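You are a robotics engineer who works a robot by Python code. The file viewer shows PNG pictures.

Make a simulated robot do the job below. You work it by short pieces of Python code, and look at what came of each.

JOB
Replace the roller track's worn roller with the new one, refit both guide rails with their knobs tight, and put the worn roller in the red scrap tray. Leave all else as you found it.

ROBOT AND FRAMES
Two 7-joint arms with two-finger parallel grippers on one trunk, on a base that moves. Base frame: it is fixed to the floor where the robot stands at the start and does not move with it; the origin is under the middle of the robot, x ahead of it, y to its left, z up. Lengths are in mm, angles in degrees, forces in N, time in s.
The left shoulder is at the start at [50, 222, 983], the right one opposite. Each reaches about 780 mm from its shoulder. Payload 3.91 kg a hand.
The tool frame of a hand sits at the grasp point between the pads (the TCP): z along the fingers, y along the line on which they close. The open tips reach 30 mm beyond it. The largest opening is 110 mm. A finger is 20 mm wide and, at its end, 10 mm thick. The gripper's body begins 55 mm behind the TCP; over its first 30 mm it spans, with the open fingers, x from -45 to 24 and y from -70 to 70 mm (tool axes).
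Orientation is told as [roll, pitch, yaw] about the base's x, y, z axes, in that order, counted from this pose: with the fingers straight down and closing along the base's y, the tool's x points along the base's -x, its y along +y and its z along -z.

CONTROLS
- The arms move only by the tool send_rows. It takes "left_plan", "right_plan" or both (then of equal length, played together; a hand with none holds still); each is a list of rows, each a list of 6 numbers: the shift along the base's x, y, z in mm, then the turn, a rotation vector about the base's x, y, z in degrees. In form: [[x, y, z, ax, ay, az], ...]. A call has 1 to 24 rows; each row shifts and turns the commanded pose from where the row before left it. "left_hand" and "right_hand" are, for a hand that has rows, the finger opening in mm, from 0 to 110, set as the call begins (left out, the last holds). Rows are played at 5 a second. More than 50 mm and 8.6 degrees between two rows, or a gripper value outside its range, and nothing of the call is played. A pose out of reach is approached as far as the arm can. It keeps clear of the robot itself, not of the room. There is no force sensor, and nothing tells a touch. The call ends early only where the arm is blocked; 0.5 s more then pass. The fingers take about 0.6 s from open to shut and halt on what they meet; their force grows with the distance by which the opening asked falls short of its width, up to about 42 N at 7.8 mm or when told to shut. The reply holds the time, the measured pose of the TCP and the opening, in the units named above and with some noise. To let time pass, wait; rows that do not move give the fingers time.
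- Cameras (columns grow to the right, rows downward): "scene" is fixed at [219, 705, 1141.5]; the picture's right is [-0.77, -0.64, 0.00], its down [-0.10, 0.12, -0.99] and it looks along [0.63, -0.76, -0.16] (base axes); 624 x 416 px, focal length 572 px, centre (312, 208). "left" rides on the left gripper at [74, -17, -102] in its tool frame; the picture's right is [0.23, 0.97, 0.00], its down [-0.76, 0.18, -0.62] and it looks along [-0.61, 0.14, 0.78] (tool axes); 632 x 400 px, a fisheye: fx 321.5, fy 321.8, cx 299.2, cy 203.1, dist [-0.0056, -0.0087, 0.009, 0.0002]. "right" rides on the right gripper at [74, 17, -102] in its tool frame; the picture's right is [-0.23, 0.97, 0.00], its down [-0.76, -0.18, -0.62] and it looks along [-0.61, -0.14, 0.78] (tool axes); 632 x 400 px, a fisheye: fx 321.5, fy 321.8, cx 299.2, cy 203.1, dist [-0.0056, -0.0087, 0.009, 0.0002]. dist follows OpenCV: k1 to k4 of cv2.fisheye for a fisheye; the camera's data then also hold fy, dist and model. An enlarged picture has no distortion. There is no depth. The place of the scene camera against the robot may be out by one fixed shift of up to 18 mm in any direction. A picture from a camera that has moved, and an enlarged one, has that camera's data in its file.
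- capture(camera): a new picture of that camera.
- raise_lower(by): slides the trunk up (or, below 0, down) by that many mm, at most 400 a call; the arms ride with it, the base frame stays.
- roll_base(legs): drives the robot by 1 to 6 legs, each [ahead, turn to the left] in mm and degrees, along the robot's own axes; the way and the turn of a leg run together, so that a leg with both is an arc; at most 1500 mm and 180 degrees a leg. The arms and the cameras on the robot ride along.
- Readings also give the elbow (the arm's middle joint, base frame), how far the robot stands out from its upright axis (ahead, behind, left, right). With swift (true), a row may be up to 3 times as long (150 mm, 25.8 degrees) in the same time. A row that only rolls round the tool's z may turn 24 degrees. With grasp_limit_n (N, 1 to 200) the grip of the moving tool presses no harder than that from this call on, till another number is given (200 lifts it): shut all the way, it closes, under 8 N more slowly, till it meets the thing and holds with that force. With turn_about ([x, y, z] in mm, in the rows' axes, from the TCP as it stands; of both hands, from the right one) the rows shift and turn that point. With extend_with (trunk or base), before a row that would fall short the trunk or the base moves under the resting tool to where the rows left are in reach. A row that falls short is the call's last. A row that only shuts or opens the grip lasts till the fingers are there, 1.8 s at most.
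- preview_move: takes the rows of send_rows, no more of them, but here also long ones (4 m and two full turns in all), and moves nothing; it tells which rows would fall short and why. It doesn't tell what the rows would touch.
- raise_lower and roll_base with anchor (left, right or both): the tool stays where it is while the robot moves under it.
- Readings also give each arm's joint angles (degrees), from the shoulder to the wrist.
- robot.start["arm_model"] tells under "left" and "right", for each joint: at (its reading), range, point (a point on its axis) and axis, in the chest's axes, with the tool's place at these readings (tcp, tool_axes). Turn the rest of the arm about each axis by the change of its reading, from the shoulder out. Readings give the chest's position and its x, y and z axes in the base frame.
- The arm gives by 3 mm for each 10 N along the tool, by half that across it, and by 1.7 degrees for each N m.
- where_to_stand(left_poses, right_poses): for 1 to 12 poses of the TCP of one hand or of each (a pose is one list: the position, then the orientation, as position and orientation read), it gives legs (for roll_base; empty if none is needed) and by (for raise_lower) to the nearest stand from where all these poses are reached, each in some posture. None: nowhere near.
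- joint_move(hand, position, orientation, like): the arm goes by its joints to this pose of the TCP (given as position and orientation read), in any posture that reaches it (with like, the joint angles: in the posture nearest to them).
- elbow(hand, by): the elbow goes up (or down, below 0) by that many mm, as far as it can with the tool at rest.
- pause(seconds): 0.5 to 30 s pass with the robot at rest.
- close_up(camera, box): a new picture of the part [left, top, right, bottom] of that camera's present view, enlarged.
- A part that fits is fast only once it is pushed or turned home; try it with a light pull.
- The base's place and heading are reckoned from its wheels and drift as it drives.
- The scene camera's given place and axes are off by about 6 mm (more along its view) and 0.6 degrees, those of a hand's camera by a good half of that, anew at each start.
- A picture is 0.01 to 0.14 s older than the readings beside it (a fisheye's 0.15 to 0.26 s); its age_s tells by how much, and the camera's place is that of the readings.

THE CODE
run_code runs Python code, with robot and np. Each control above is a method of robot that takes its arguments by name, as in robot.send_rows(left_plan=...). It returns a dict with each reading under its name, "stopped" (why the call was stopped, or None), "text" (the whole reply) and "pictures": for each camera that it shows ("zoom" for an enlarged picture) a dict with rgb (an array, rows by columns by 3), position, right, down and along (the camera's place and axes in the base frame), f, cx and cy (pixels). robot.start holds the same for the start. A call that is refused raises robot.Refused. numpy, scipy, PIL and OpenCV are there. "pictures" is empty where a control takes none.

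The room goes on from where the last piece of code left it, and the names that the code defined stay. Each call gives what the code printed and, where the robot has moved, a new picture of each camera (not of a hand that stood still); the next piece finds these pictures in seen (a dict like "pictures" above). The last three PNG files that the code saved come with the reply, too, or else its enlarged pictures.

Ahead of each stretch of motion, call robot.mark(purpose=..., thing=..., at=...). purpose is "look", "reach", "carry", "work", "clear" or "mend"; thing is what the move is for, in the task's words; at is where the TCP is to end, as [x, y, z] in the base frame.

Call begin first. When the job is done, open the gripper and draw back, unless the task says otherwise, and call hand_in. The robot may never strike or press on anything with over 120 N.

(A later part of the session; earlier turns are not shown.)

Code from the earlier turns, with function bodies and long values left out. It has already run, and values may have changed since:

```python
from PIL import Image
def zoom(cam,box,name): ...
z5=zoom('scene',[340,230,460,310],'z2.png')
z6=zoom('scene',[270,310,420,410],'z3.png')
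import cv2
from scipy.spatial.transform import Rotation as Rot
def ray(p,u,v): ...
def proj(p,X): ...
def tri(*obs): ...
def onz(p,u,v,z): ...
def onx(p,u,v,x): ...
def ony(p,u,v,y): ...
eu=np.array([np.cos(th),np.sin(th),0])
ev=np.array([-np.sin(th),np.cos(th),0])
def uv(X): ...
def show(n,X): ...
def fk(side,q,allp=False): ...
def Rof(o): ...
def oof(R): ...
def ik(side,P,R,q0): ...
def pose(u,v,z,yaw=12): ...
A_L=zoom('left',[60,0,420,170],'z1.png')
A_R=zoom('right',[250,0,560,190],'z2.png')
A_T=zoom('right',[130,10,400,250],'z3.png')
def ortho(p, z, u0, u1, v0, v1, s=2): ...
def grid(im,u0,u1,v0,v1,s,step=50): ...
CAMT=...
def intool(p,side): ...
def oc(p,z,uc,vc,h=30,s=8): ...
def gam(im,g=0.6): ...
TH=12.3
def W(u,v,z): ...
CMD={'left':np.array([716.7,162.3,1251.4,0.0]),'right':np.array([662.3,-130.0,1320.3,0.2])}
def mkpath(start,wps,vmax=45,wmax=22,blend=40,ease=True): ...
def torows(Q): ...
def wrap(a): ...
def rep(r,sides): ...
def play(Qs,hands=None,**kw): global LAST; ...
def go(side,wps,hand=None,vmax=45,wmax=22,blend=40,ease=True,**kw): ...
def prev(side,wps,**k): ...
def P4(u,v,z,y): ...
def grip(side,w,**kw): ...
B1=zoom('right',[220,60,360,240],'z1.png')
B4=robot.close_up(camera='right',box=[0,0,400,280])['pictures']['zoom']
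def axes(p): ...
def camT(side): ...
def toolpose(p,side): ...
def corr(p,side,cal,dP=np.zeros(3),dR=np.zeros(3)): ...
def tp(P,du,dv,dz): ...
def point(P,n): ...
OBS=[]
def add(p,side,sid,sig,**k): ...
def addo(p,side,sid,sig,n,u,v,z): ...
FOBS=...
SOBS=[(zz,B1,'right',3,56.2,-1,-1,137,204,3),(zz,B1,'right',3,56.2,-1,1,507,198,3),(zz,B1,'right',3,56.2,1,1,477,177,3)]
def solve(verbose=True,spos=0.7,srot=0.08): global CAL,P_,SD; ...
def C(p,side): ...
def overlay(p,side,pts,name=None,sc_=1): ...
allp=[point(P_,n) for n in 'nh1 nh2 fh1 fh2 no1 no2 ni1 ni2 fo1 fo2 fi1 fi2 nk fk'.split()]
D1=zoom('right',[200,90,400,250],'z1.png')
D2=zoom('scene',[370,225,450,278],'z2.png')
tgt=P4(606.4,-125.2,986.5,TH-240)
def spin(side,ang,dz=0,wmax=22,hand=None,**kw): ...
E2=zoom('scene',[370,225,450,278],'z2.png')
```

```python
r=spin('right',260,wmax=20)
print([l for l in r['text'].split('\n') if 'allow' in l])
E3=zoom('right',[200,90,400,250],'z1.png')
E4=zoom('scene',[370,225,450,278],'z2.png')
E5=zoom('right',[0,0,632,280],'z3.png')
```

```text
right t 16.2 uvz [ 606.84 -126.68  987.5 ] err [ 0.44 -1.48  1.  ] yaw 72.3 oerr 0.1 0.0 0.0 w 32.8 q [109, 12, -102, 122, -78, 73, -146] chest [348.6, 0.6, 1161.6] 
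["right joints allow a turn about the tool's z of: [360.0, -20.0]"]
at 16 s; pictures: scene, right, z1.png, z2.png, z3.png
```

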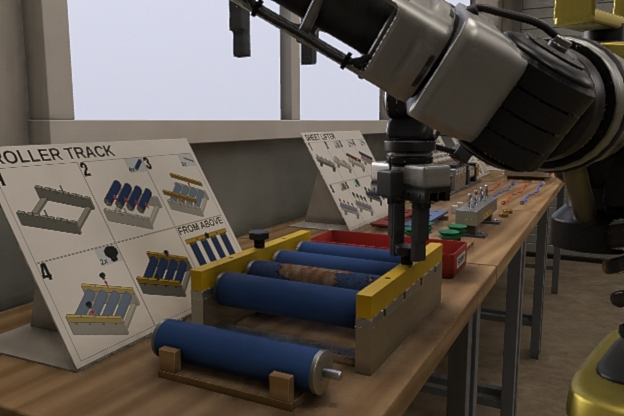

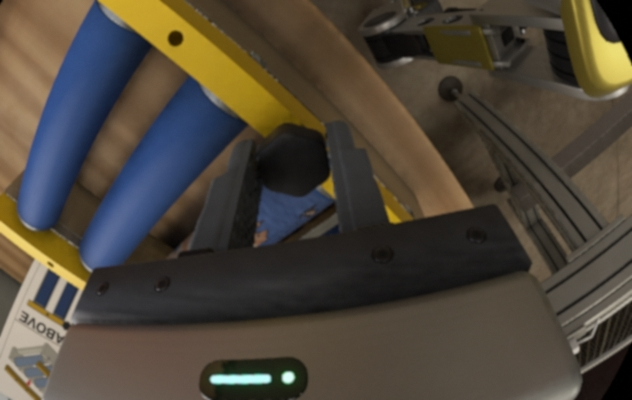

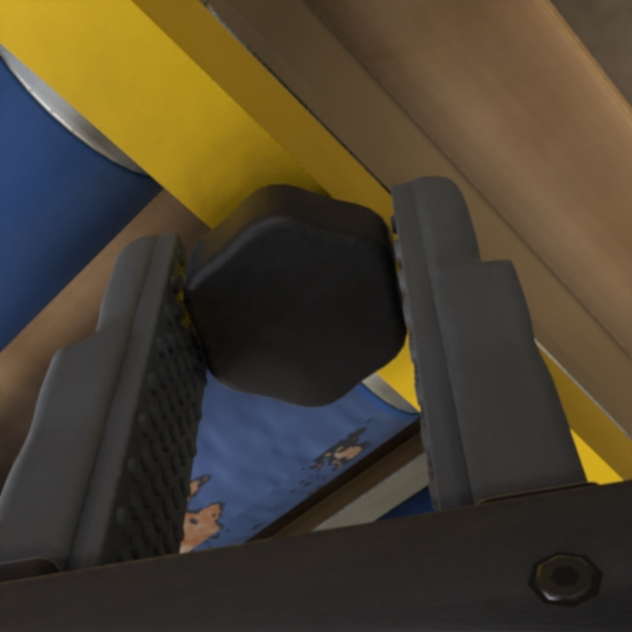

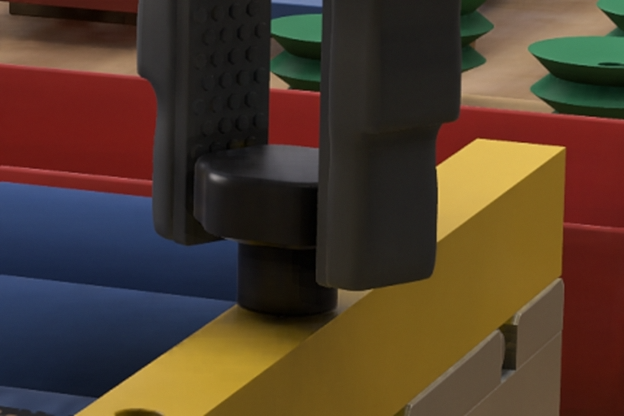

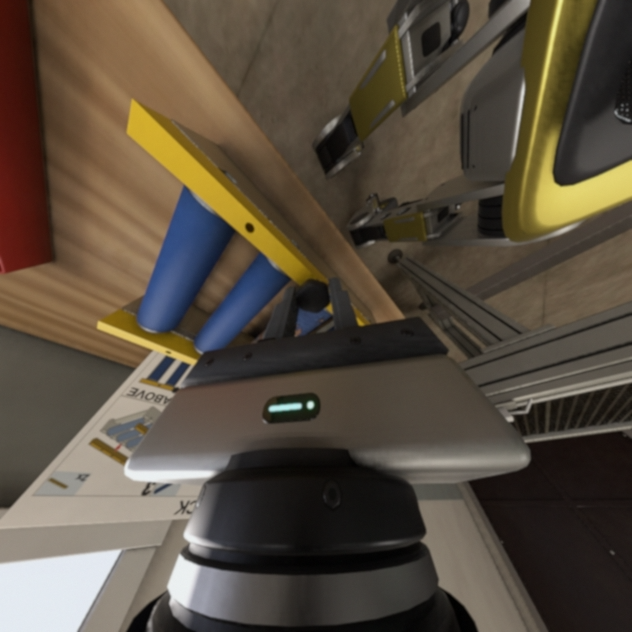

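```python
def neck_bottom(p,x0,x1,y0,y1):
    im=p['rgb'].astype(float)[y0:y1,x0:x1]
    prof=(im[...,0]-im[...,2]).mean(1)   # yellowness
    g=np.diff(cv2.GaussianBlur(prof[:,None],(1,5),1)[:,0]);i=int(np.argmax(g))
    a,b,c=g[max(i-1,0)],g[i],g[min(i+1,len(g)-1)]
    return y0+i+.5+(.5*(a-c)/(a-2*b+c) if a-2*b+c else 0)
NB0=neck_bottom(D2,278,296,255,335);print(NB0,neck_bottom(E2,278,296,255,335),neck_bottom(E4,278,296,255,335))
def rollrows(ang,dz=0,first=0,wmax=23.5):
    sg=np.sign(ang);n=int(np.ceil((abs(ang)-8-8)/wmax))
    w=np.r_[8,[(abs(ang)-16)/n]*n,8]*sg
    Q=np.zeros((len(w),4));Q[:,3]=w
    Q[0,2]=first;Q[-1,2]=dz
    return Q
def seq(side,steps,hand=None,**kw):
    Q=np.vstack([CMD[side],CMD[side]+np.cumsum(np.array(steps,float),0)])
    return play({side:Q},{side:hand},**kw)
Z4=np.zeros((1,4))
def back(side,ang,dz,w=48):return seq(side,np.vstack([Z4,rollrows(ang,dz)]),hand=w)
def stroke(side,ang,first,last):return seq(side,np.vstack([Z4,rollrows(ang,last,first,wmax=21)]),hand=20)
robot.mark(purpose="work",thing="near guide rail's knob",at=W(606.4,-125.2,990).tolist())
back('right',-300,1.0)
F0=zoom('scene',[370,225,450,278],'z1.png')
stroke('right',300,2.0,0.5)
F1=zoom('scene',[370,225,450,278],'z2.png')
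print('rise',[(NB0-neck_bottom(p,278,296,255,335))*0.187 for p in(F0,F1)])
```

```text
321.73157021972975 320.91423862638885 325.00691197556415
right t 20.0 uvz [ 606.73 -126.25  987.2 ] err [ 0.33 -1.05 -0.3 ] yaw -227.7 oerr 0.2 -0.1 -0.4 w 48.0 q [147, -8, -131, 122, -35, 35, 125] chest [348.8, 0.5, 1162.4] 
right t 24.0 uvz [ 606.16 -125.1   988.5 ] err [-0.24  0.1  -1.5 ] yaw 72.3 oerr 0.3 0.1 -0.1 w 32.9 q [108, 13, -101, 122, -78, 75, -146] chest [348.8, 0.6, 1162.5] 
rise [np.float64(-0.9582895319700885), np.float64(-0.6513344627483598)]
at 24 s; pictures: scene, z1.png, z2.png
```

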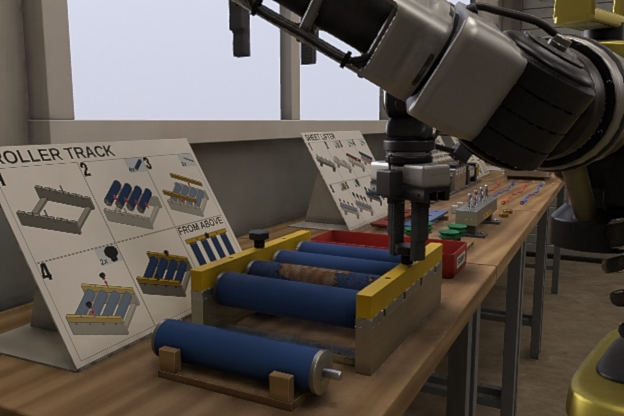

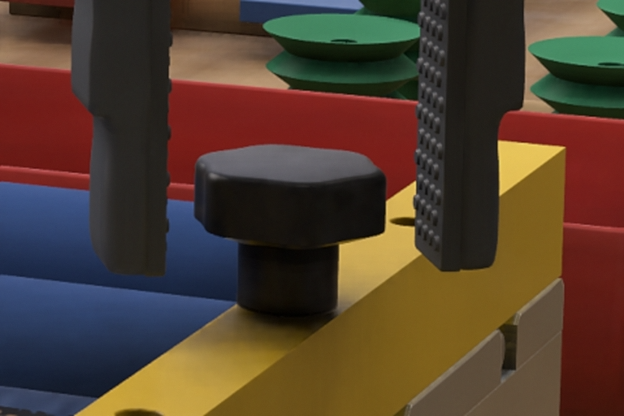

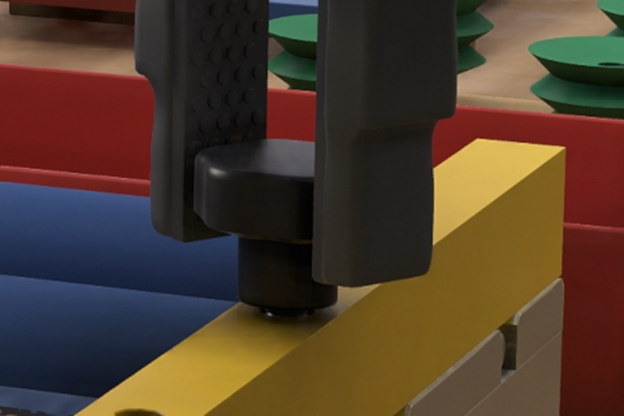

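```python
def top_edge(p,x0,x1,ystart):
    im=cv2.GaussianBlur(p['rgb'].astype('f4'),(3,3),0)[:,x0:x1].mean(1)
    ch=np.abs(im[:,0]-im[:,1])+np.abs(im[:,2]-im[:,1])
    y=ystart
    while y>1 and ch[y]<20:y-=1
    return y+(ch[y]-20)/(ch[y]-ch[y+1])
T0=top_edge(D2,278,296,200)
print([round((T0-top_edge(p,278,296,200))*.187,2) for p in(E2,E4,F0,F1)])
NST={'right':2}
def near_rise():
    p=robot.close_up(camera='scene',box=[370,225,450,278])['pictures']['zoom']
    Image.fromarray(p['rgb']).save('z2.png')
    return (T0-top_edge(p,278,296,185))*.187
for i in range(2):
    back('right',-300,-1.46)
    stroke('right',300,2.0,0.5);NST['right']+=1
    h=near_rise();ex=NST['right']*300/360*1.25
    print('strokes',NST['right'],'rise',round(h,2),'expected',round(ex,2))
    if abs(h-ex)>0.6:break
```

```text
[np.float32(0.1), np.float32(1.03), np.float32(1.02), np.float32(2.07)]
right t 27.9 uvz [ 606.51 -126.82  987.1 ] err [ 0.11 -1.62 -1.44] yaw -227.7 oerr 0.0 -0.1 -0.3 w 47.7 q [146, -6, -130, 122, -38, 36, 127] chest [348.8, 0.5, 1162.5] 
right t 32.0 uvz [ 606.13 -127.14  988.9 ] err [-0.27 -1.94 -2.14] yaw 72.3 oerr 0.1 0.3 0.1 w 32.8 q [108, 13, -101, 122, -78, 75, -146] chest [348.3, 0.0, 1163.1] 
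strokes 3 rise 3.14 expected 3.12
right t 35.9 uvz [ 606.7  -126.86  987.9 ] err [ 0.3  -1.66 -1.68] yaw -227.7 oerr -0.1 0.1 -0.2 w 48.0 q [146, -6, -130, 122, -38, 37, 127] chest [348.7, 1.0, 1161.6] 
right t 40.0 uvz [ 606.57 -127.44  991.2 ] err [ 0.17 -2.24 -0.88] yaw 72.3 oerr 0.3 0.1 0.1 w 32.8 q [107, 13, -100, 122, -78, 76, -146] chest [347.5, -0.3, 1163.3] 
strokes 4 rise 6.62 expected 4.17
at 40 s; pictures: scene, right, z2.png
```

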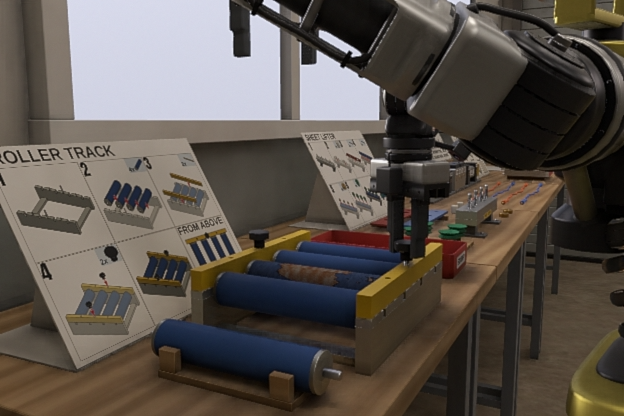

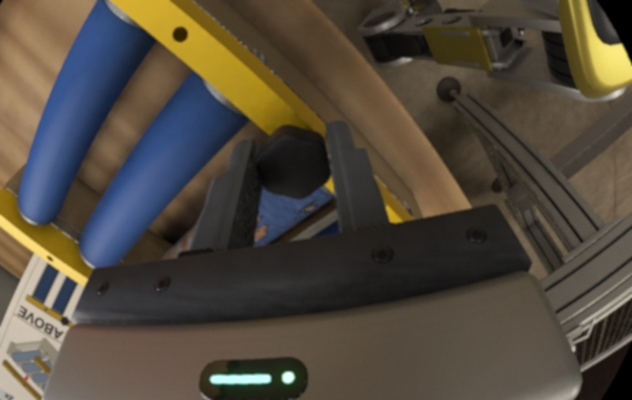

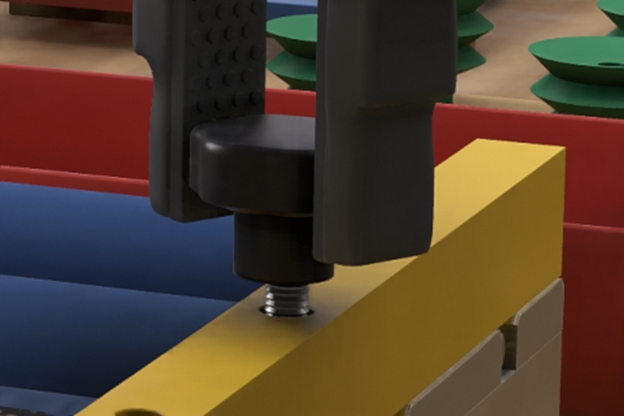

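```python
G0=zoom('right',[200,90,400,250],'z3.png')
robot.mark(purpose="carry",thing="near guide rail's knob",at=(CMD['right'][:3]+[0,0,25]).tolist())
go('right',[CMD['right']+[0,0,25,0]],vmax=8)
G1=zoom('right',[200,90,400,250],'z1.png')
G2=zoom('scene',[370,215,450,268],'z2.png')
```

```text
right t 41.3 uvz [ 607.32 -124.02 1015.6 ] err [ 0.92  1.18 -1.48] yaw 72.3 oerr 0.2 0.0 -0.1 w 32.8 q [110, 14, -98, 122, -74, 78, -147] chest [347.7, -0.3, 1163.4]
at 41 s; pictures: scene, right, z3.png, z1.png, z2.png
```

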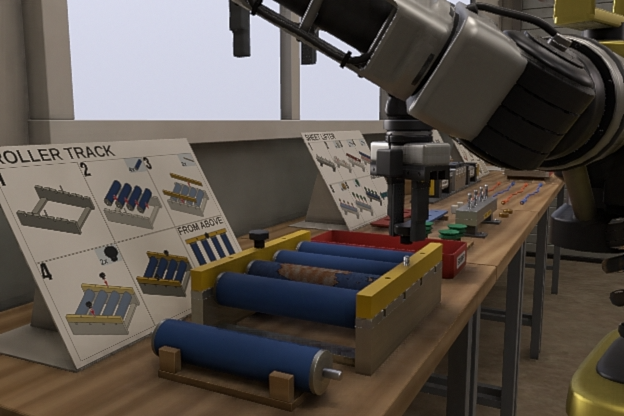

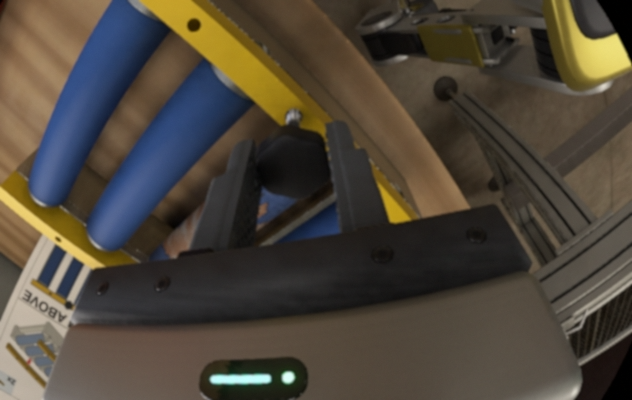

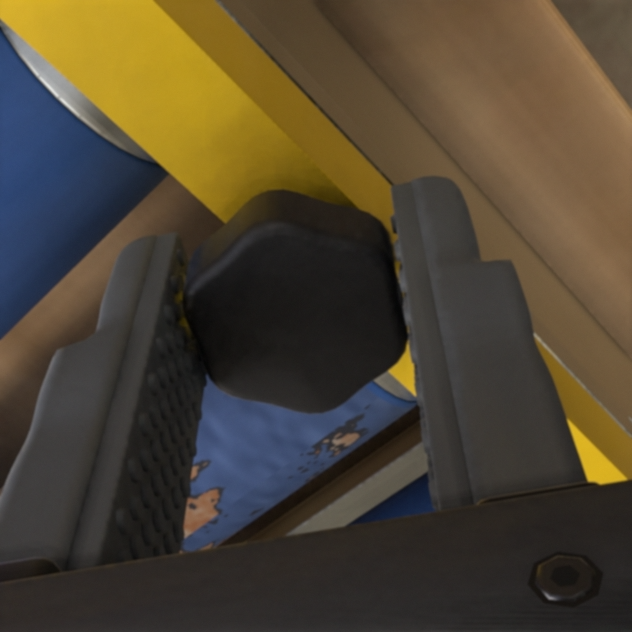

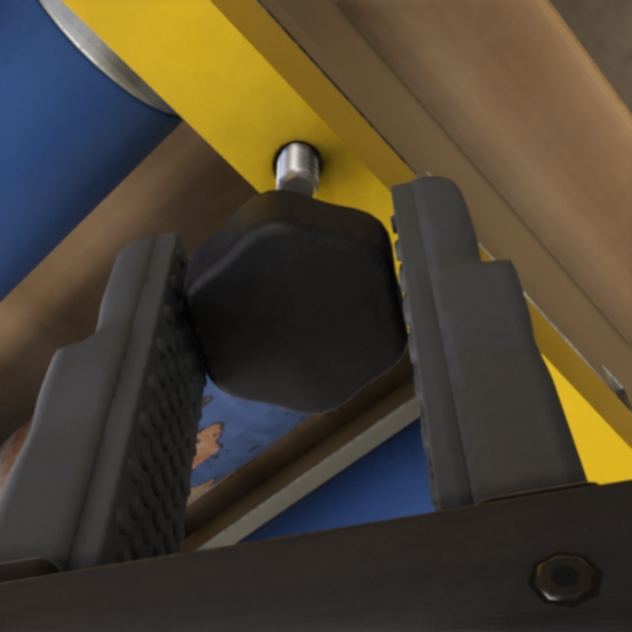

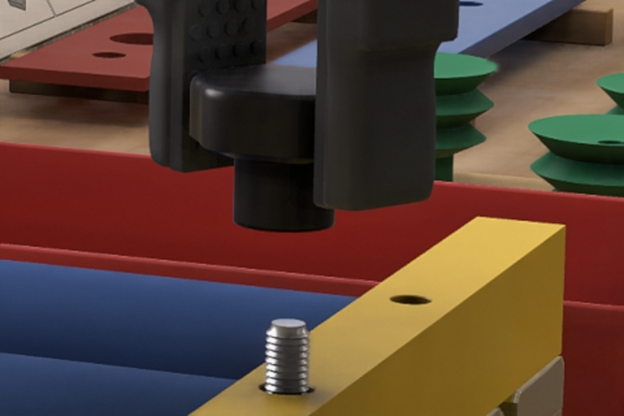

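```python
def onu(p,u,v,U):
    o,d=ray(p,u,v);return o+d*(U-o@eu)/(d@eu)
def onv(p,u,v,V):
    o,d=ray(p,u,v);return o+d*(V-o@ev)/(d@ev)
no1=uv(point(P_,'no1'));print(no1)
def onvert(p,u,v,X):
    o,d=ray(p,u,v);t=((X-o)[:2]@d[:2])/(d[:2]@d[:2]);return o+t*d
Xc=point(P_,'no1')
zc6=C(z6,'scene');print('bench',uv(onvert(zc6,419,276,Xc)),'frame top',uv(onvert(zc6,421,40,Xc)),'slot bottom',uv(onvert(zc6,421,81,Xc)))
print('rail top',uv(onvert(C(z5,'scene'),163,345,Xc)))
Xk=point(P_,'nk');g=C(G2,'scene')
print('stud top',uv(onvert(g,287,323,Xk)),'hole',uv(onvert(g,287,389,Xk)),'knob bottom',uv(onvert(g,283,222,Xk)),CMD['right'])
for n,o in dict(tip1=((A_L,580,127),(A_R,471,42)),tip2=((A_L,532,421),(A_R,447,339)),sign=((A_L,573,450),(A_R,491,351))).items():
    X,e=tri((C(o[0][0],'left'),*o[0][1:]),(C(o[1][0],'right'),*o[1][1:]));print(n,uv(X),e)
Image.fromarray(grid(ortho(C(A_L,'left'),849,520,1050,-500,330,1.3),520,1050,-500,330,1.3)).save('z1.png')
Image.fromarray(grid(ortho(C(A_T,'right'),849,520,1050,-700,-100,1.3),520,1050,-700,-100,1.3)).save('z2.png')
prev('right',[P4(615,-355,1017,TH),P4(615,-355,886,TH)],wmax=8.4)
```

```text
[596.14  34.88 948.21]
bench [595.87  34.78 850.09] frame top [596.28  34.94 920.07] slot bottom [596.12  34.88 908.07]
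rail top [596.51  35.02 948.14]
stud top [ 605.45 -125.4   960.31] hole [ 605.17 -125.48  948.08] knob bottom [ 606.54 -125.05  978.9 ] [ 619.15    6.86 1017.08   72.3 ]
tip1 [598.98 115.15 885.23] [0.4, 0.4]
tip2 [858.87 116.2  881.24] [0.2, 0.2]
sign [913.87 186.64 852.87] [1.0, 1.0]
11 rows
every row is in reach
at 41 s; pictures: scene, z1.png, z2.png
```

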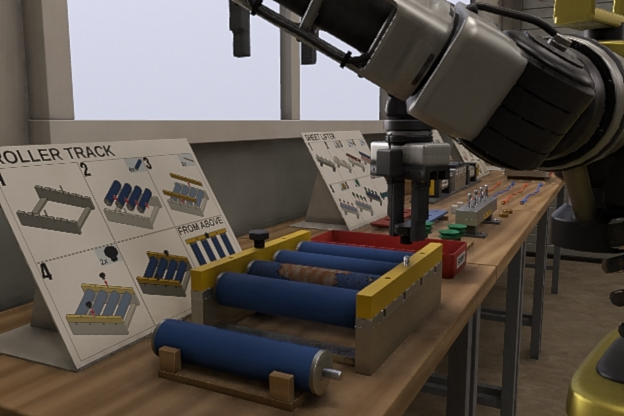

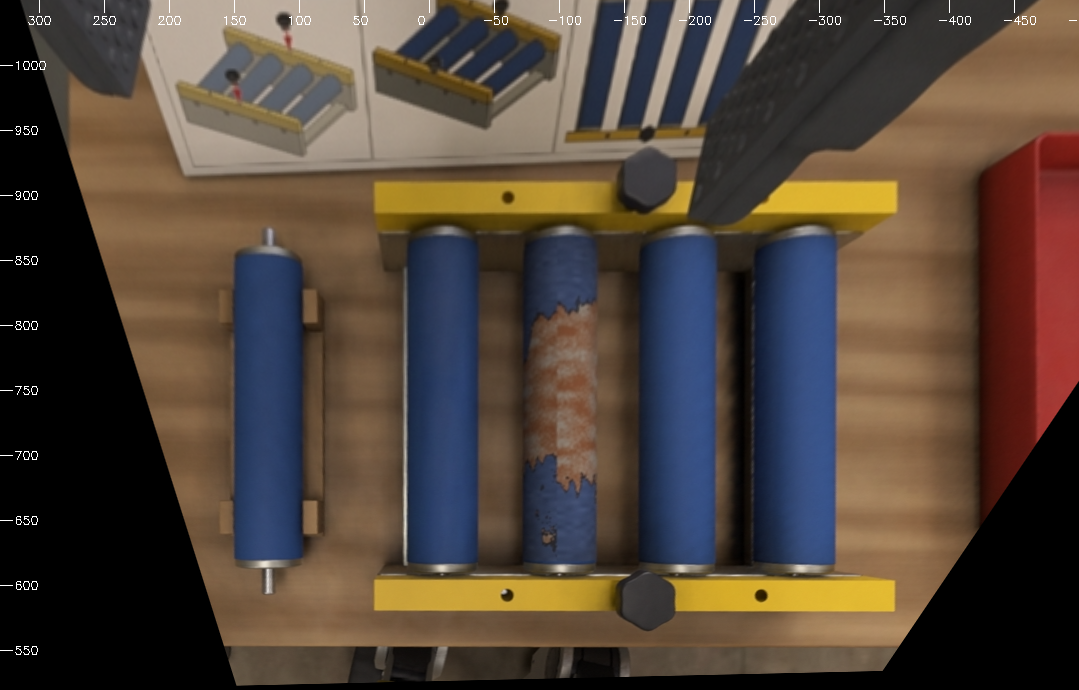

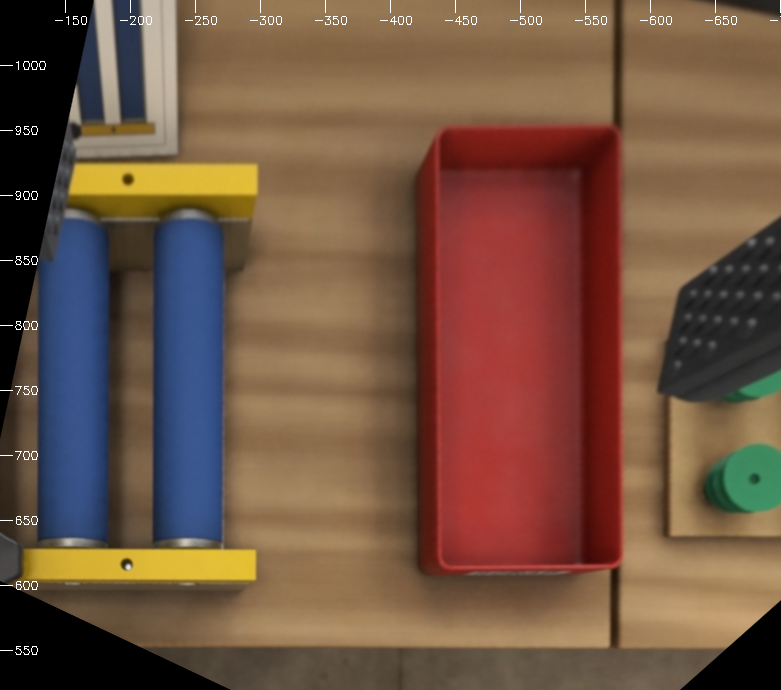

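```python
def cat(*Qs):return np.vstack([Qs[0]]+[q[1:] for q in Qs[1:]])
def land(side,wps,final,slow=14,vs=6,vmax=45,wmax=8.4,blend=40):
    # flowing path that ends with a slow straight descent
    final=np.array(final,float);pre=final+[0,0,slow,0]
    Q1=mkpath(CMD[side],list(wps)+[pre],vmax,wmax,blend)
    n=int(np.ceil(slow/vs));Q2=np.linspace(pre,final,n+1)
    return cat(Q1,Q2)
KN={}
KN['right']=P4(612,-364,887.8,TH)
robot.mark(purpose="carry",thing="near guide rail's knob",at=KN['right'][:3].tolist())
play({'right':land('right',[P4(612,-364,1017,TH)],KN['right'],blend=50)})
H1=zoom('right',[200,90,400,250],'z1.png')
```

```text
right t 44.5 uvz [ 609.86 -365.41  886.3 ] err [-2.14 -1.41 -1.5 ] yaw 12.3 oerr -0.2 -0.2 -0.1 w 32.8 q [100, 60, -121, 129, -100, 70, -123] chest [348.4, 0.7, 1160.5]
at 45 s; pictures: scene, right, z1.png
```

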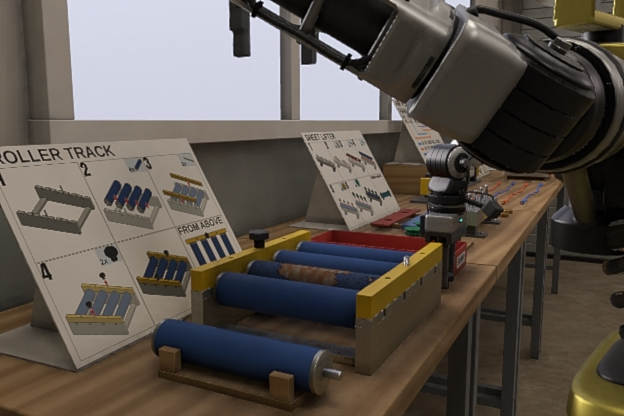

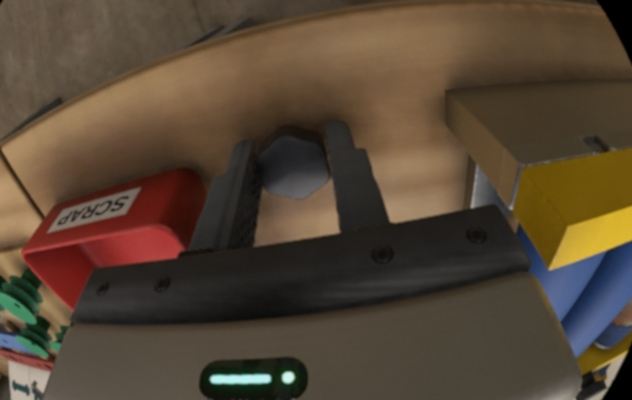

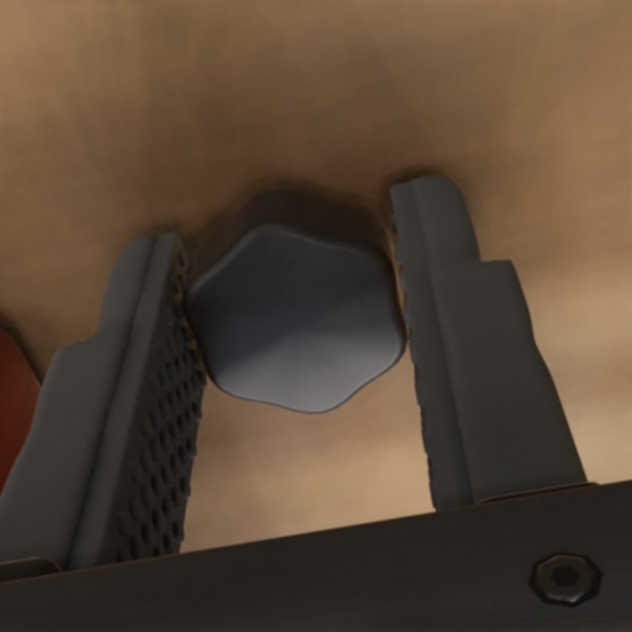

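```python
H2=zoom('scene',[425,255,485,295],'z1.png')
H3=zoom('right',[420,60,620,280],'z2.png')
Pt,Rt=toolpose(H1,'right');print(uv(Pt))
overlay(H3,'right',[point(P_,'no2')+[0,0,d] for d in(0,-28.1,-40.1,-98.1)]+[point(P_,'ni2')+[0,0,d] for d in(0,-28.1,-40.1,-98.1)],'z3.png');
```

```text
[ 610.89 -364.26  886.76]
at 45 s; pictures: z1.png, z2.png, z3.png
```

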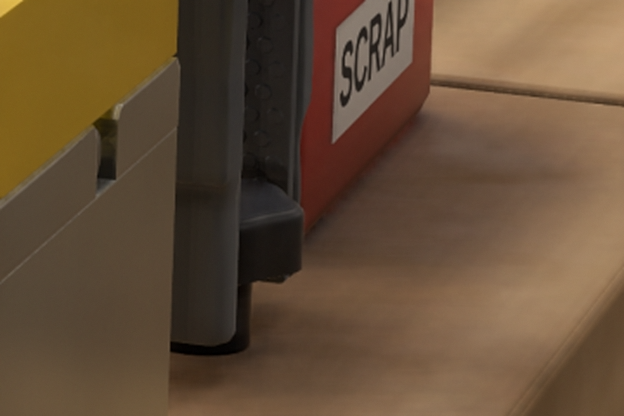

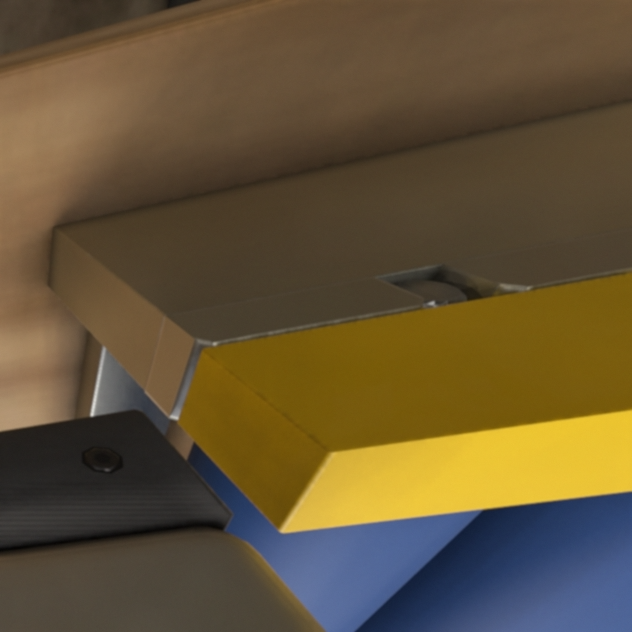

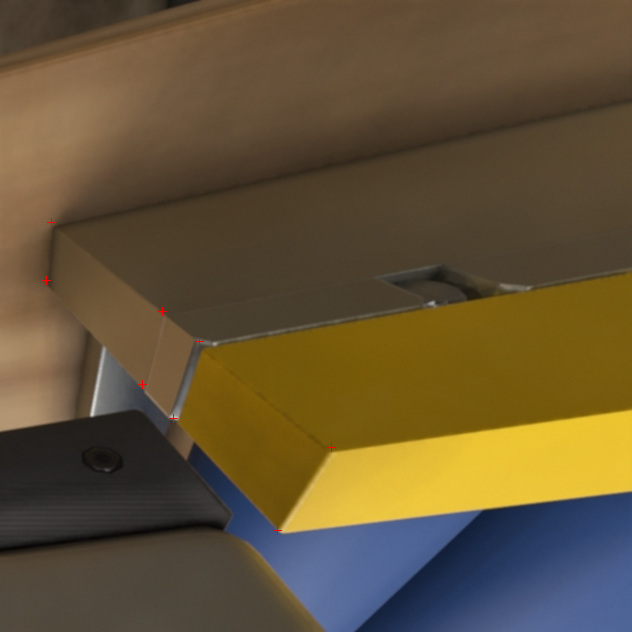

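```python
CH=np.array([348.5,0.5,1162.])
def Rtilt(yaw,tilt):  # tilt about the closing axis; + moves the wrist towards the tool's -x
    return Rof([0,0,yaw])@Rot.from_euler('y',tilt,degrees=True).as_matrix()
for tilt in(0,12,16,20,24,28):
    R=Rtilt(102.3,tilt);K0=W(611,-364.5,870);Ptcp=K0-R[:,2]*18
    q,e=ik('left',Ptcp-CH,R,np.array([90,0,-100,90,-90,80,60.]))
    print(tilt,'z axis',uv(R[:,2]),q.round(0),round(e,1),(fk('left',q,True)[2][3]+CH).round(0))
# hand body extents from the right camera
tq=corr(intool(seen['right'],'right'),'right',np.zeros(6))
tq=dict(seen['right']);tq.update(CAMT['right']);tq['position']=tq['position']+CAL['right'][:3]
for u_,v_ in((72,321),(95,263),(505,205),(530,268),(578,385)):print((u_,v_),onx(tq,u_,v_,24),onx(tq,u_,v_,20))
for n,X in dict(knobpark=P4(888,120,888,TH),rail_in=P4(735,190,885,TH),rail_out=P4(735,236,885,TH),near=P4(605,-126,955,TH+90),far=P4(850,-126,955,TH+90),farhi=P4(850,-126,1030,TH+90),new=P4(729,116,905,TH)).items():
    q,e=ik('left',X[:3]-CH,Rof([0,0,X[3]]),np.array([95,20,-100,90,-85,80,-80.]));print(n,q.round(0),round(e,1),(fk('left',q,True)[2][3]+CH).round(0))
```

```text
0 z axis [ 0.  0. -1.] [  73.  -23.  -90.   67. -107.   86.   12.] 18.9 [ 653.   88. 1084.]
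12 z axis [-0.   -0.21 -0.98] [  84.  -21. -102.   73.  -96.   67.   18.] 0.0 [ 668.  100. 1130.]
16 z axis [-0.   -0.28 -0.96] [  84.  -18. -103.   77.  -99.   63.   21.] 0.0 [ 674.  112. 1129.]
20 z axis [-0.   -0.34 -0.94] [  84.  -15. -103.   81. -102.   59.   23.] 0.0 [ 678.  125. 1128.]
24 z axis [-0.   -0.41 -0.91] [  84.  -13. -104.   85. -105.   55.   26.] 0.0 [ 682.  137. 1127.]
28 z axis [-0.   -0.47 -0.88] [  83.  -11. -105.   88. -110.   51.   29.] 0.0 [ 685.  148. 1124.]
(72, 321) [ 24.   -53.21 -75.57] [ 20.   -59.08 -73.  ]
(95, 263) [ 24.   -55.35 -54.32] [ 20.   -61.4  -50.04]
(505, 205) [ 24.    56.88 -58.02] [ 20.    59.87 -54.03]
(530, 268) [ 24.    53.66 -76.4 ] [ 20.    56.39 -73.9 ]
(578, 385) [  24.     52.47 -101.27] [  20.     55.11 -100.78]
knobpark [  90.   51. -106.   85.  -89.   74. -134.] 0.0 [ 600.  443. 1156.]
rail_in [  90.   82. -109.  123. -100.   74. -125.] 0.0 [ 460.  514. 1156.]
rail_out [  89.   89. -107.  120.  -99.   74. -135.] 0.0 [ 424.  520. 1156.]
near [  98.   15. -100.  124.  -88.   79.   31.] 0.0 [ 689.  280. 1200.]
far [  96.   16. -103.   75.  -82.   81.  -20.] 0.0 [ 688.  288. 1187.]
farhi [ 104.   16. -100.   74.  -76.   88.  -21.] 0.0 [ 682.  288. 1227.]
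new [  94.   69. -109.  126.  -98.   77. -110.] 0.0 [ 521.  495. 1163.]
at 45 s; pictures: none, as the robot has not moved
```

```python
robot.mark(purpose="carry",thing="near guide rail's knob",at=KN['right'][:3].tolist())
spin('right',-30,wmax=12)
KN['right']=CMD['right'].copy()
H4=zoom('right',[200,90,400,250],'z1.png')
robot.mark(purpose="clear",thing="near guide rail's knob",at=KN['right'][:3].tolist())
grip('right',46)
H5=zoom('right',[200,90,400,250],'z2.png')
H6=zoom('scene',[425,255,485,295],'z3.png')
CMD['left']=np.array([718.7,161.8,1250.8,0.05])
prev('left',[P4(850.2,-126,1080,TH),P4(850.2,-126,1015,TH),P4(850.2,-126,987,TH),P4(850.2,-126,987,285)],wmax=100)
```

```text
right t 45.6 uvz [ 612.66 -364.28  888.2 ] err [ 0.66 -0.28  0.4 ] yaw -17.7 oerr -0.3 0.0 0.1 w 32.8 q [100, 60, -120, 129, -100, 71, -93] chest [348.6, 1.7, 1158.8] 
right t 46.2 uvz [ 612.76 -365.22  885.7 ] err [ 0.76 -1.22 -2.1 ] yaw -17.7 oerr -0.3 0.0 0.0 w 45.8 q [99, 60, -120, 129, -100, 70, -93] chest [348.6, 1.5, 1158.7] 
12 rows
every row is in reach
at 46 s; pictures: scene, right, z1.png, z2.png, z3.png
```

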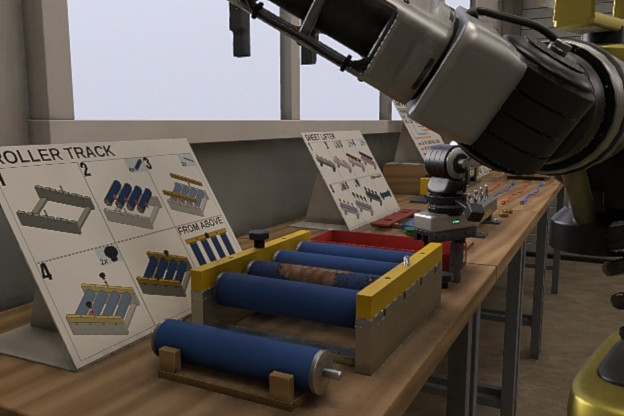

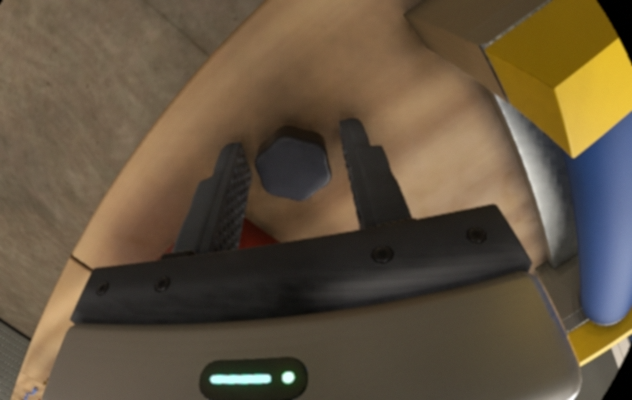

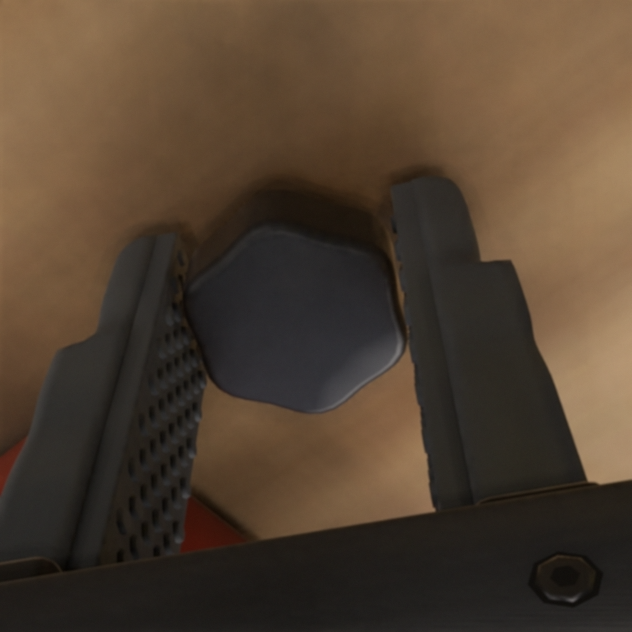

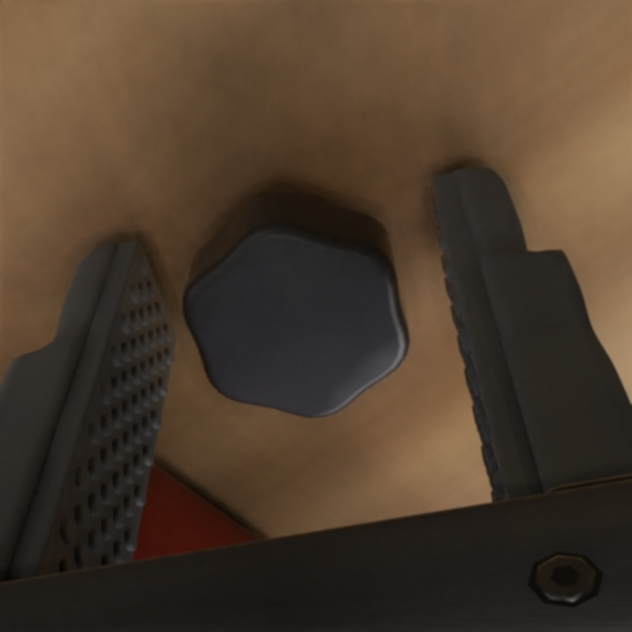

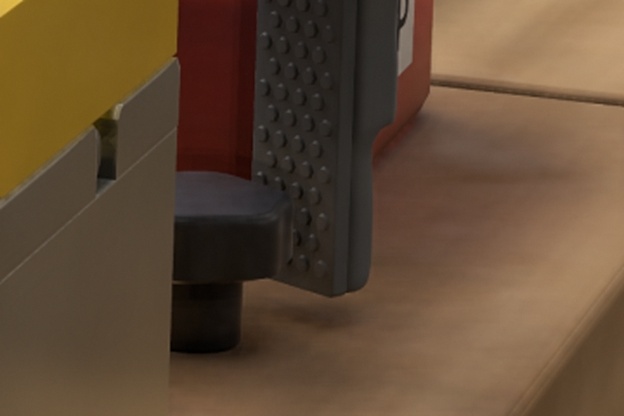

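```python
robot.mark(purpose="reach",thing="far guide rail's knob",at=W(850.2,-126,1012).tolist())
Qr=mkpath(CMD['right'],[P4(612,-364,990,-17.7),P4(690,-400,1060,TH)],vmax=35,wmax=8.4)
Ql=mkpath(CMD['left'],[P4(850.2,-126,1090,TH),P4(850.2,-126,1012,TH)],wmax=8.4,blend=60)
r=play({'left':Ql,'right':Qr},{'left':52})
I1=zoom('left',[200,70,420,250],'z1.png')
I2=zoom('scene',[220,205,300,258],'z2.png')
I3=zoom('left',[0,0,632,260],'z3.png')
IR=robot.close_up(camera='right',box=[100,0,632,260])['pictures']['zoom']
```

```text
left t 48.6 uvz [ 852.03 -126.41 1013.1 ] err [ 1.83 -0.41  1.1 ] yaw 12.3 oerr -0.1 -0.3 0.2 w 52.0 q [106, 15, -107, 74, -72, 82, -112] chest [347.9, 0.8, 1162.2] 
right t 48.6 uvz [ 690.98 -401.72 1055.  ] err [ 0.98 -1.72 -5.  ] yaw 12.3 oerr 0.1 0.2 -0.2 w 45.8 q [115, 56, -105, 109, -75, 91, -141] chest [347.9, 0.8, 1162.2]
at 49 s; pictures: scene, right, left, z1.png, z2.png, z3.png
```

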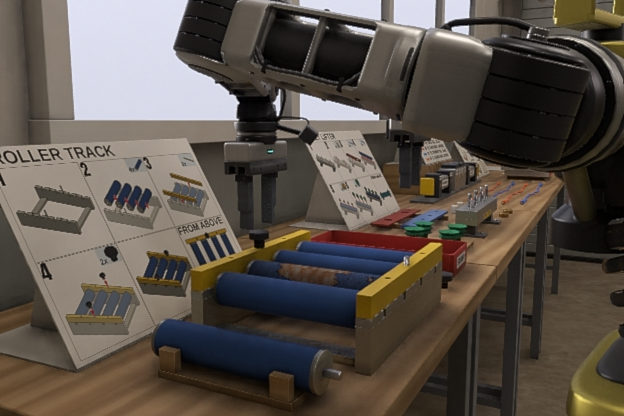

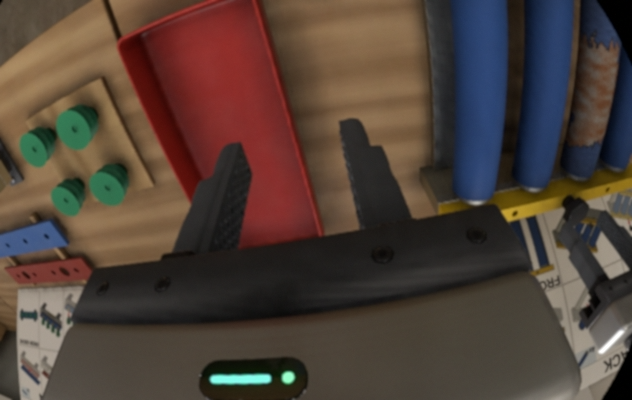

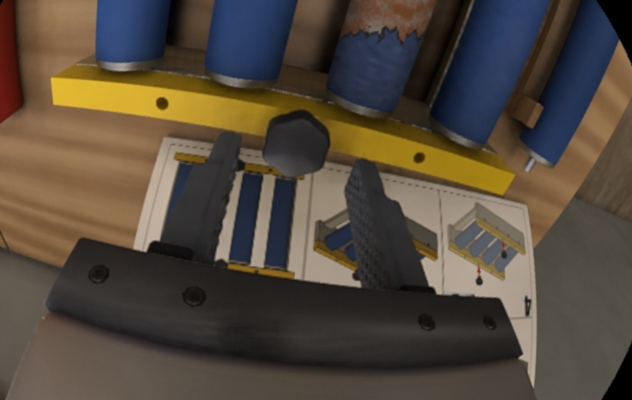

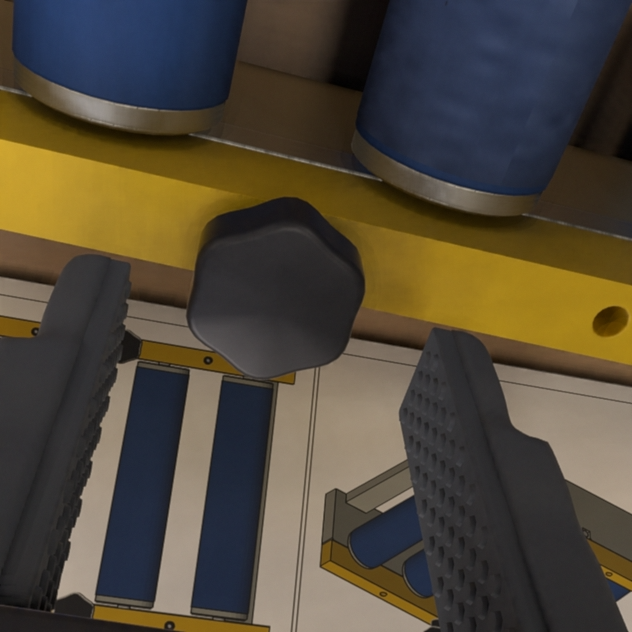

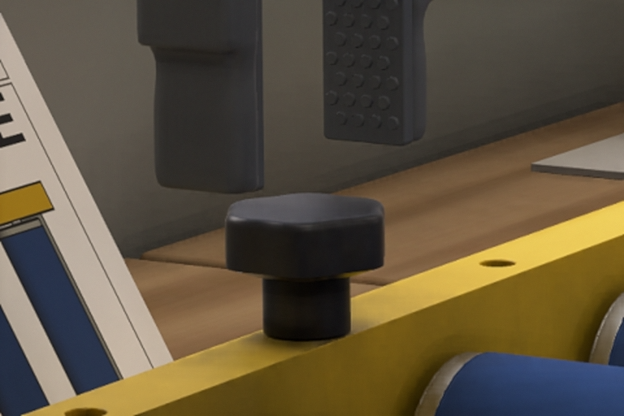

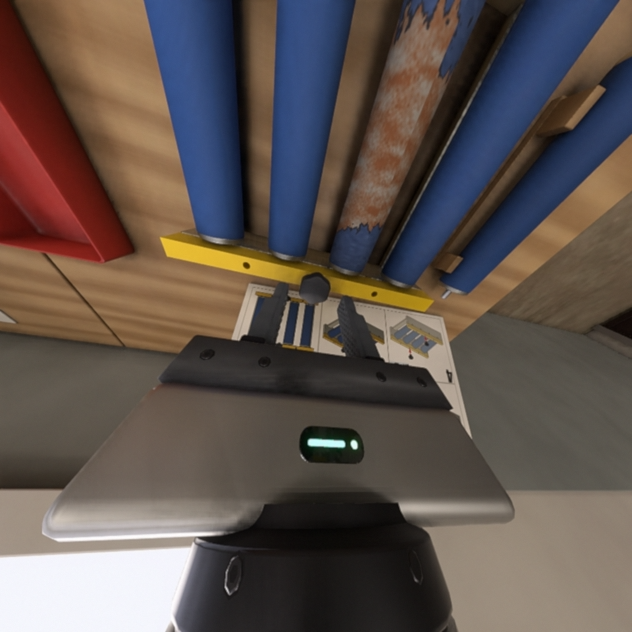

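```python
I4=zoom('left',[40,50,200,140],'z1.png')
I5=zoom('left',[390,120,550,220],'z2.png')
Image.fromarray(gam(oc(C(I1,'left'),974,850,-126,25,12))).save('z3.png')
print(uv(toolpose(I1,'left')[0]))
```

```text
[ 853.22 -126.18 1013.36]
at 49 s; pictures: z1.png, z2.png, z3.png
```

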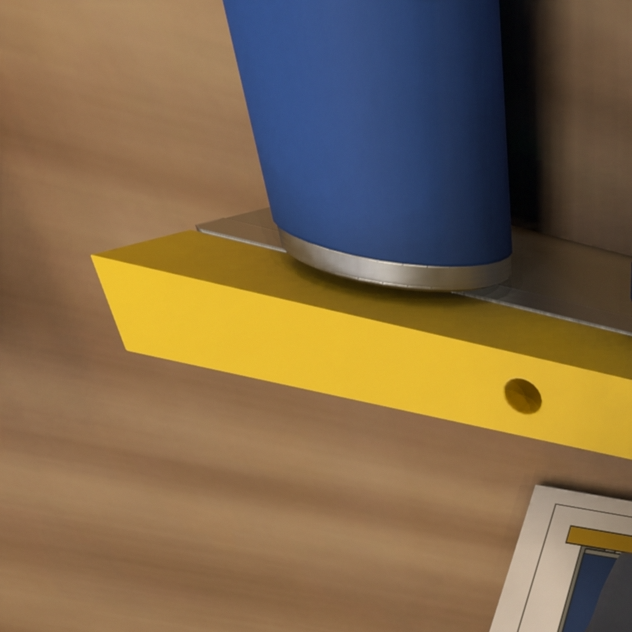

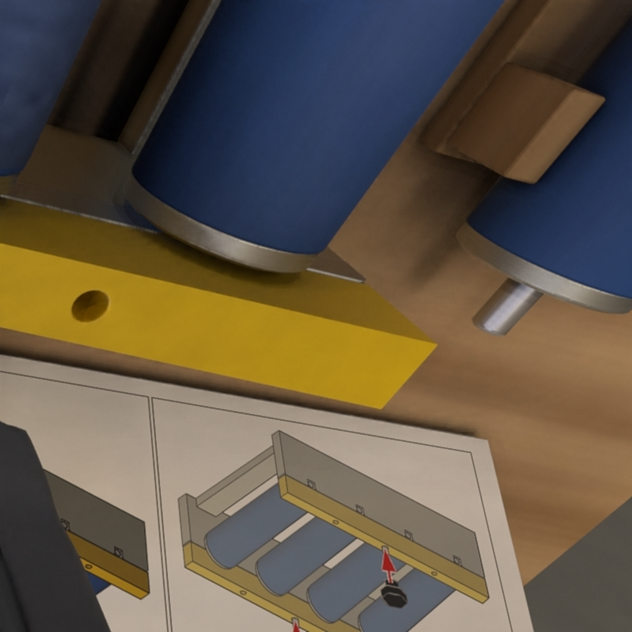

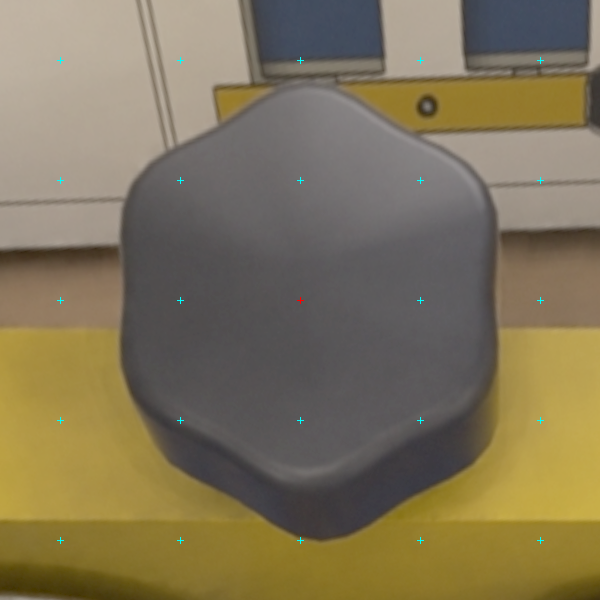

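```python
add(I4,'left',5,1.5,fi2=(91,254),fo2=(127,351),fh2=(523,396.5))
add(I5,'left',5,1.5,fi1=(437,345),fo1=(382,409),fh1=(90.5,306))
x=proj(C(I1,'left'),W(851.1,-126.8,974));OBS.append((I1,'left',5,'fk',x[0],x[1],2))
FOBS+=[(I1,'left',52,1,1,433,327,3),(I1,'left',52,-1,1,399,415,3),(I1,'left',52,1,-1,130,261,3)]
SOBS+=[(I2,I1,'left',5,52,1,1,263,190,3),(I2,I1,'left',5,52,-1,-1,324,139,3),(I2,I1,'left',5,52,1,-1,404,145,3)]
add(H3,'right',4,2,no2=(331,451),ni2=(281,533))
solve(spos=0.9)
hand=uv(toolpose(I1,'left')[0]+SD[5][:3]);d=uv(point(P_,'fk'))-hand;print('hand',hand,'knob-hand',d)
tgt=CMD['left']+np.r_[W(d[0],d[1],d[2]+12.0),0];print(uv(tgt[:3]))
robot.mark(purpose="reach",thing="far guide rail's knob",at=tgt[:3].tolist())
assert np.abs(d[:2]).max()<4 and -42<d[2]<-34
go('left',[tgt],vmax=14)
J1=zoom('left',[200,70,420,250],'z1.png')
J2=zoom('scene',[220,205,300,258],'z2.png')
Image.fromarray(gam(oc(C(J1,'left'),974,850,-126,25,12))).save('z3.png');print(uv(toolpose(J1,'left')[0]))
```

```text
{'uc': (728.08, 0.57), 'vc': (-125.78, 0.54), 'yaw': (-0.14, 0.12), 'zt': (948.1, 2.07), 'a': (122.59, 0.28), 'b': (78.35, 0.21), 'l': (160.24, 0.36), 'w': (9.47, 0.1), 'hk': (25.69, 0.26), 'tip': (29.86, 2.0), 'dl': (1.15, 0.17)}
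left [ 3.31 -0.39  3.13 -0.23 -0.01 -0.25]
right [-0.24  2.74 -5.2   0.15 -0.24 -0.07]
scene [ 4.9  -6.18  7.69 -0.15 -0.24 -0.3 ]
sid 1 [ 1.01 -0.85 -0.33 -0.02 -0.03  0.04]
sid 2 [ 0.06 -0.1   0.27 -0.01 -0.01  0.04]
sid 3 [-0.06  0.7   0.11  0.01 -0.01 -0.03]
sid 4 [-0.16 -0.18 -0.12 -0.    0.   -0.  ]
sid 5 [-0.81  0.43  0.03  0.03  0.03 -0.02]
sid 0 [0. 0. 0. 0. 0. 0.]
rms 0.5312212196952597
  res ('left', 1, 'ni1') [-0.28 -2.56]
near knob [ 605.5  -125.48  973.79] far knob [ 850.67 -126.08  973.79]
hand [ 852.52 -125.58 1013.39] knob-hand [ -1.85  -0.5  -39.6 ]
[ 848.35 -126.5   984.4 ]
left t 49.7 uvz [ 847.52 -127.37  983.6 ] err [-0.82 -0.87 -0.8 ] yaw 12.3 oerr -0.1 -0.3 0.2 w 52.0 q [103, 15, -108, 76, -74, 79, -110] chest [348.0, 0.8, 1162.2] 
[ 847.56 -126.26  985.48]
at 50 s; pictures: scene, left, z1.png, z2.png, z3.png
```

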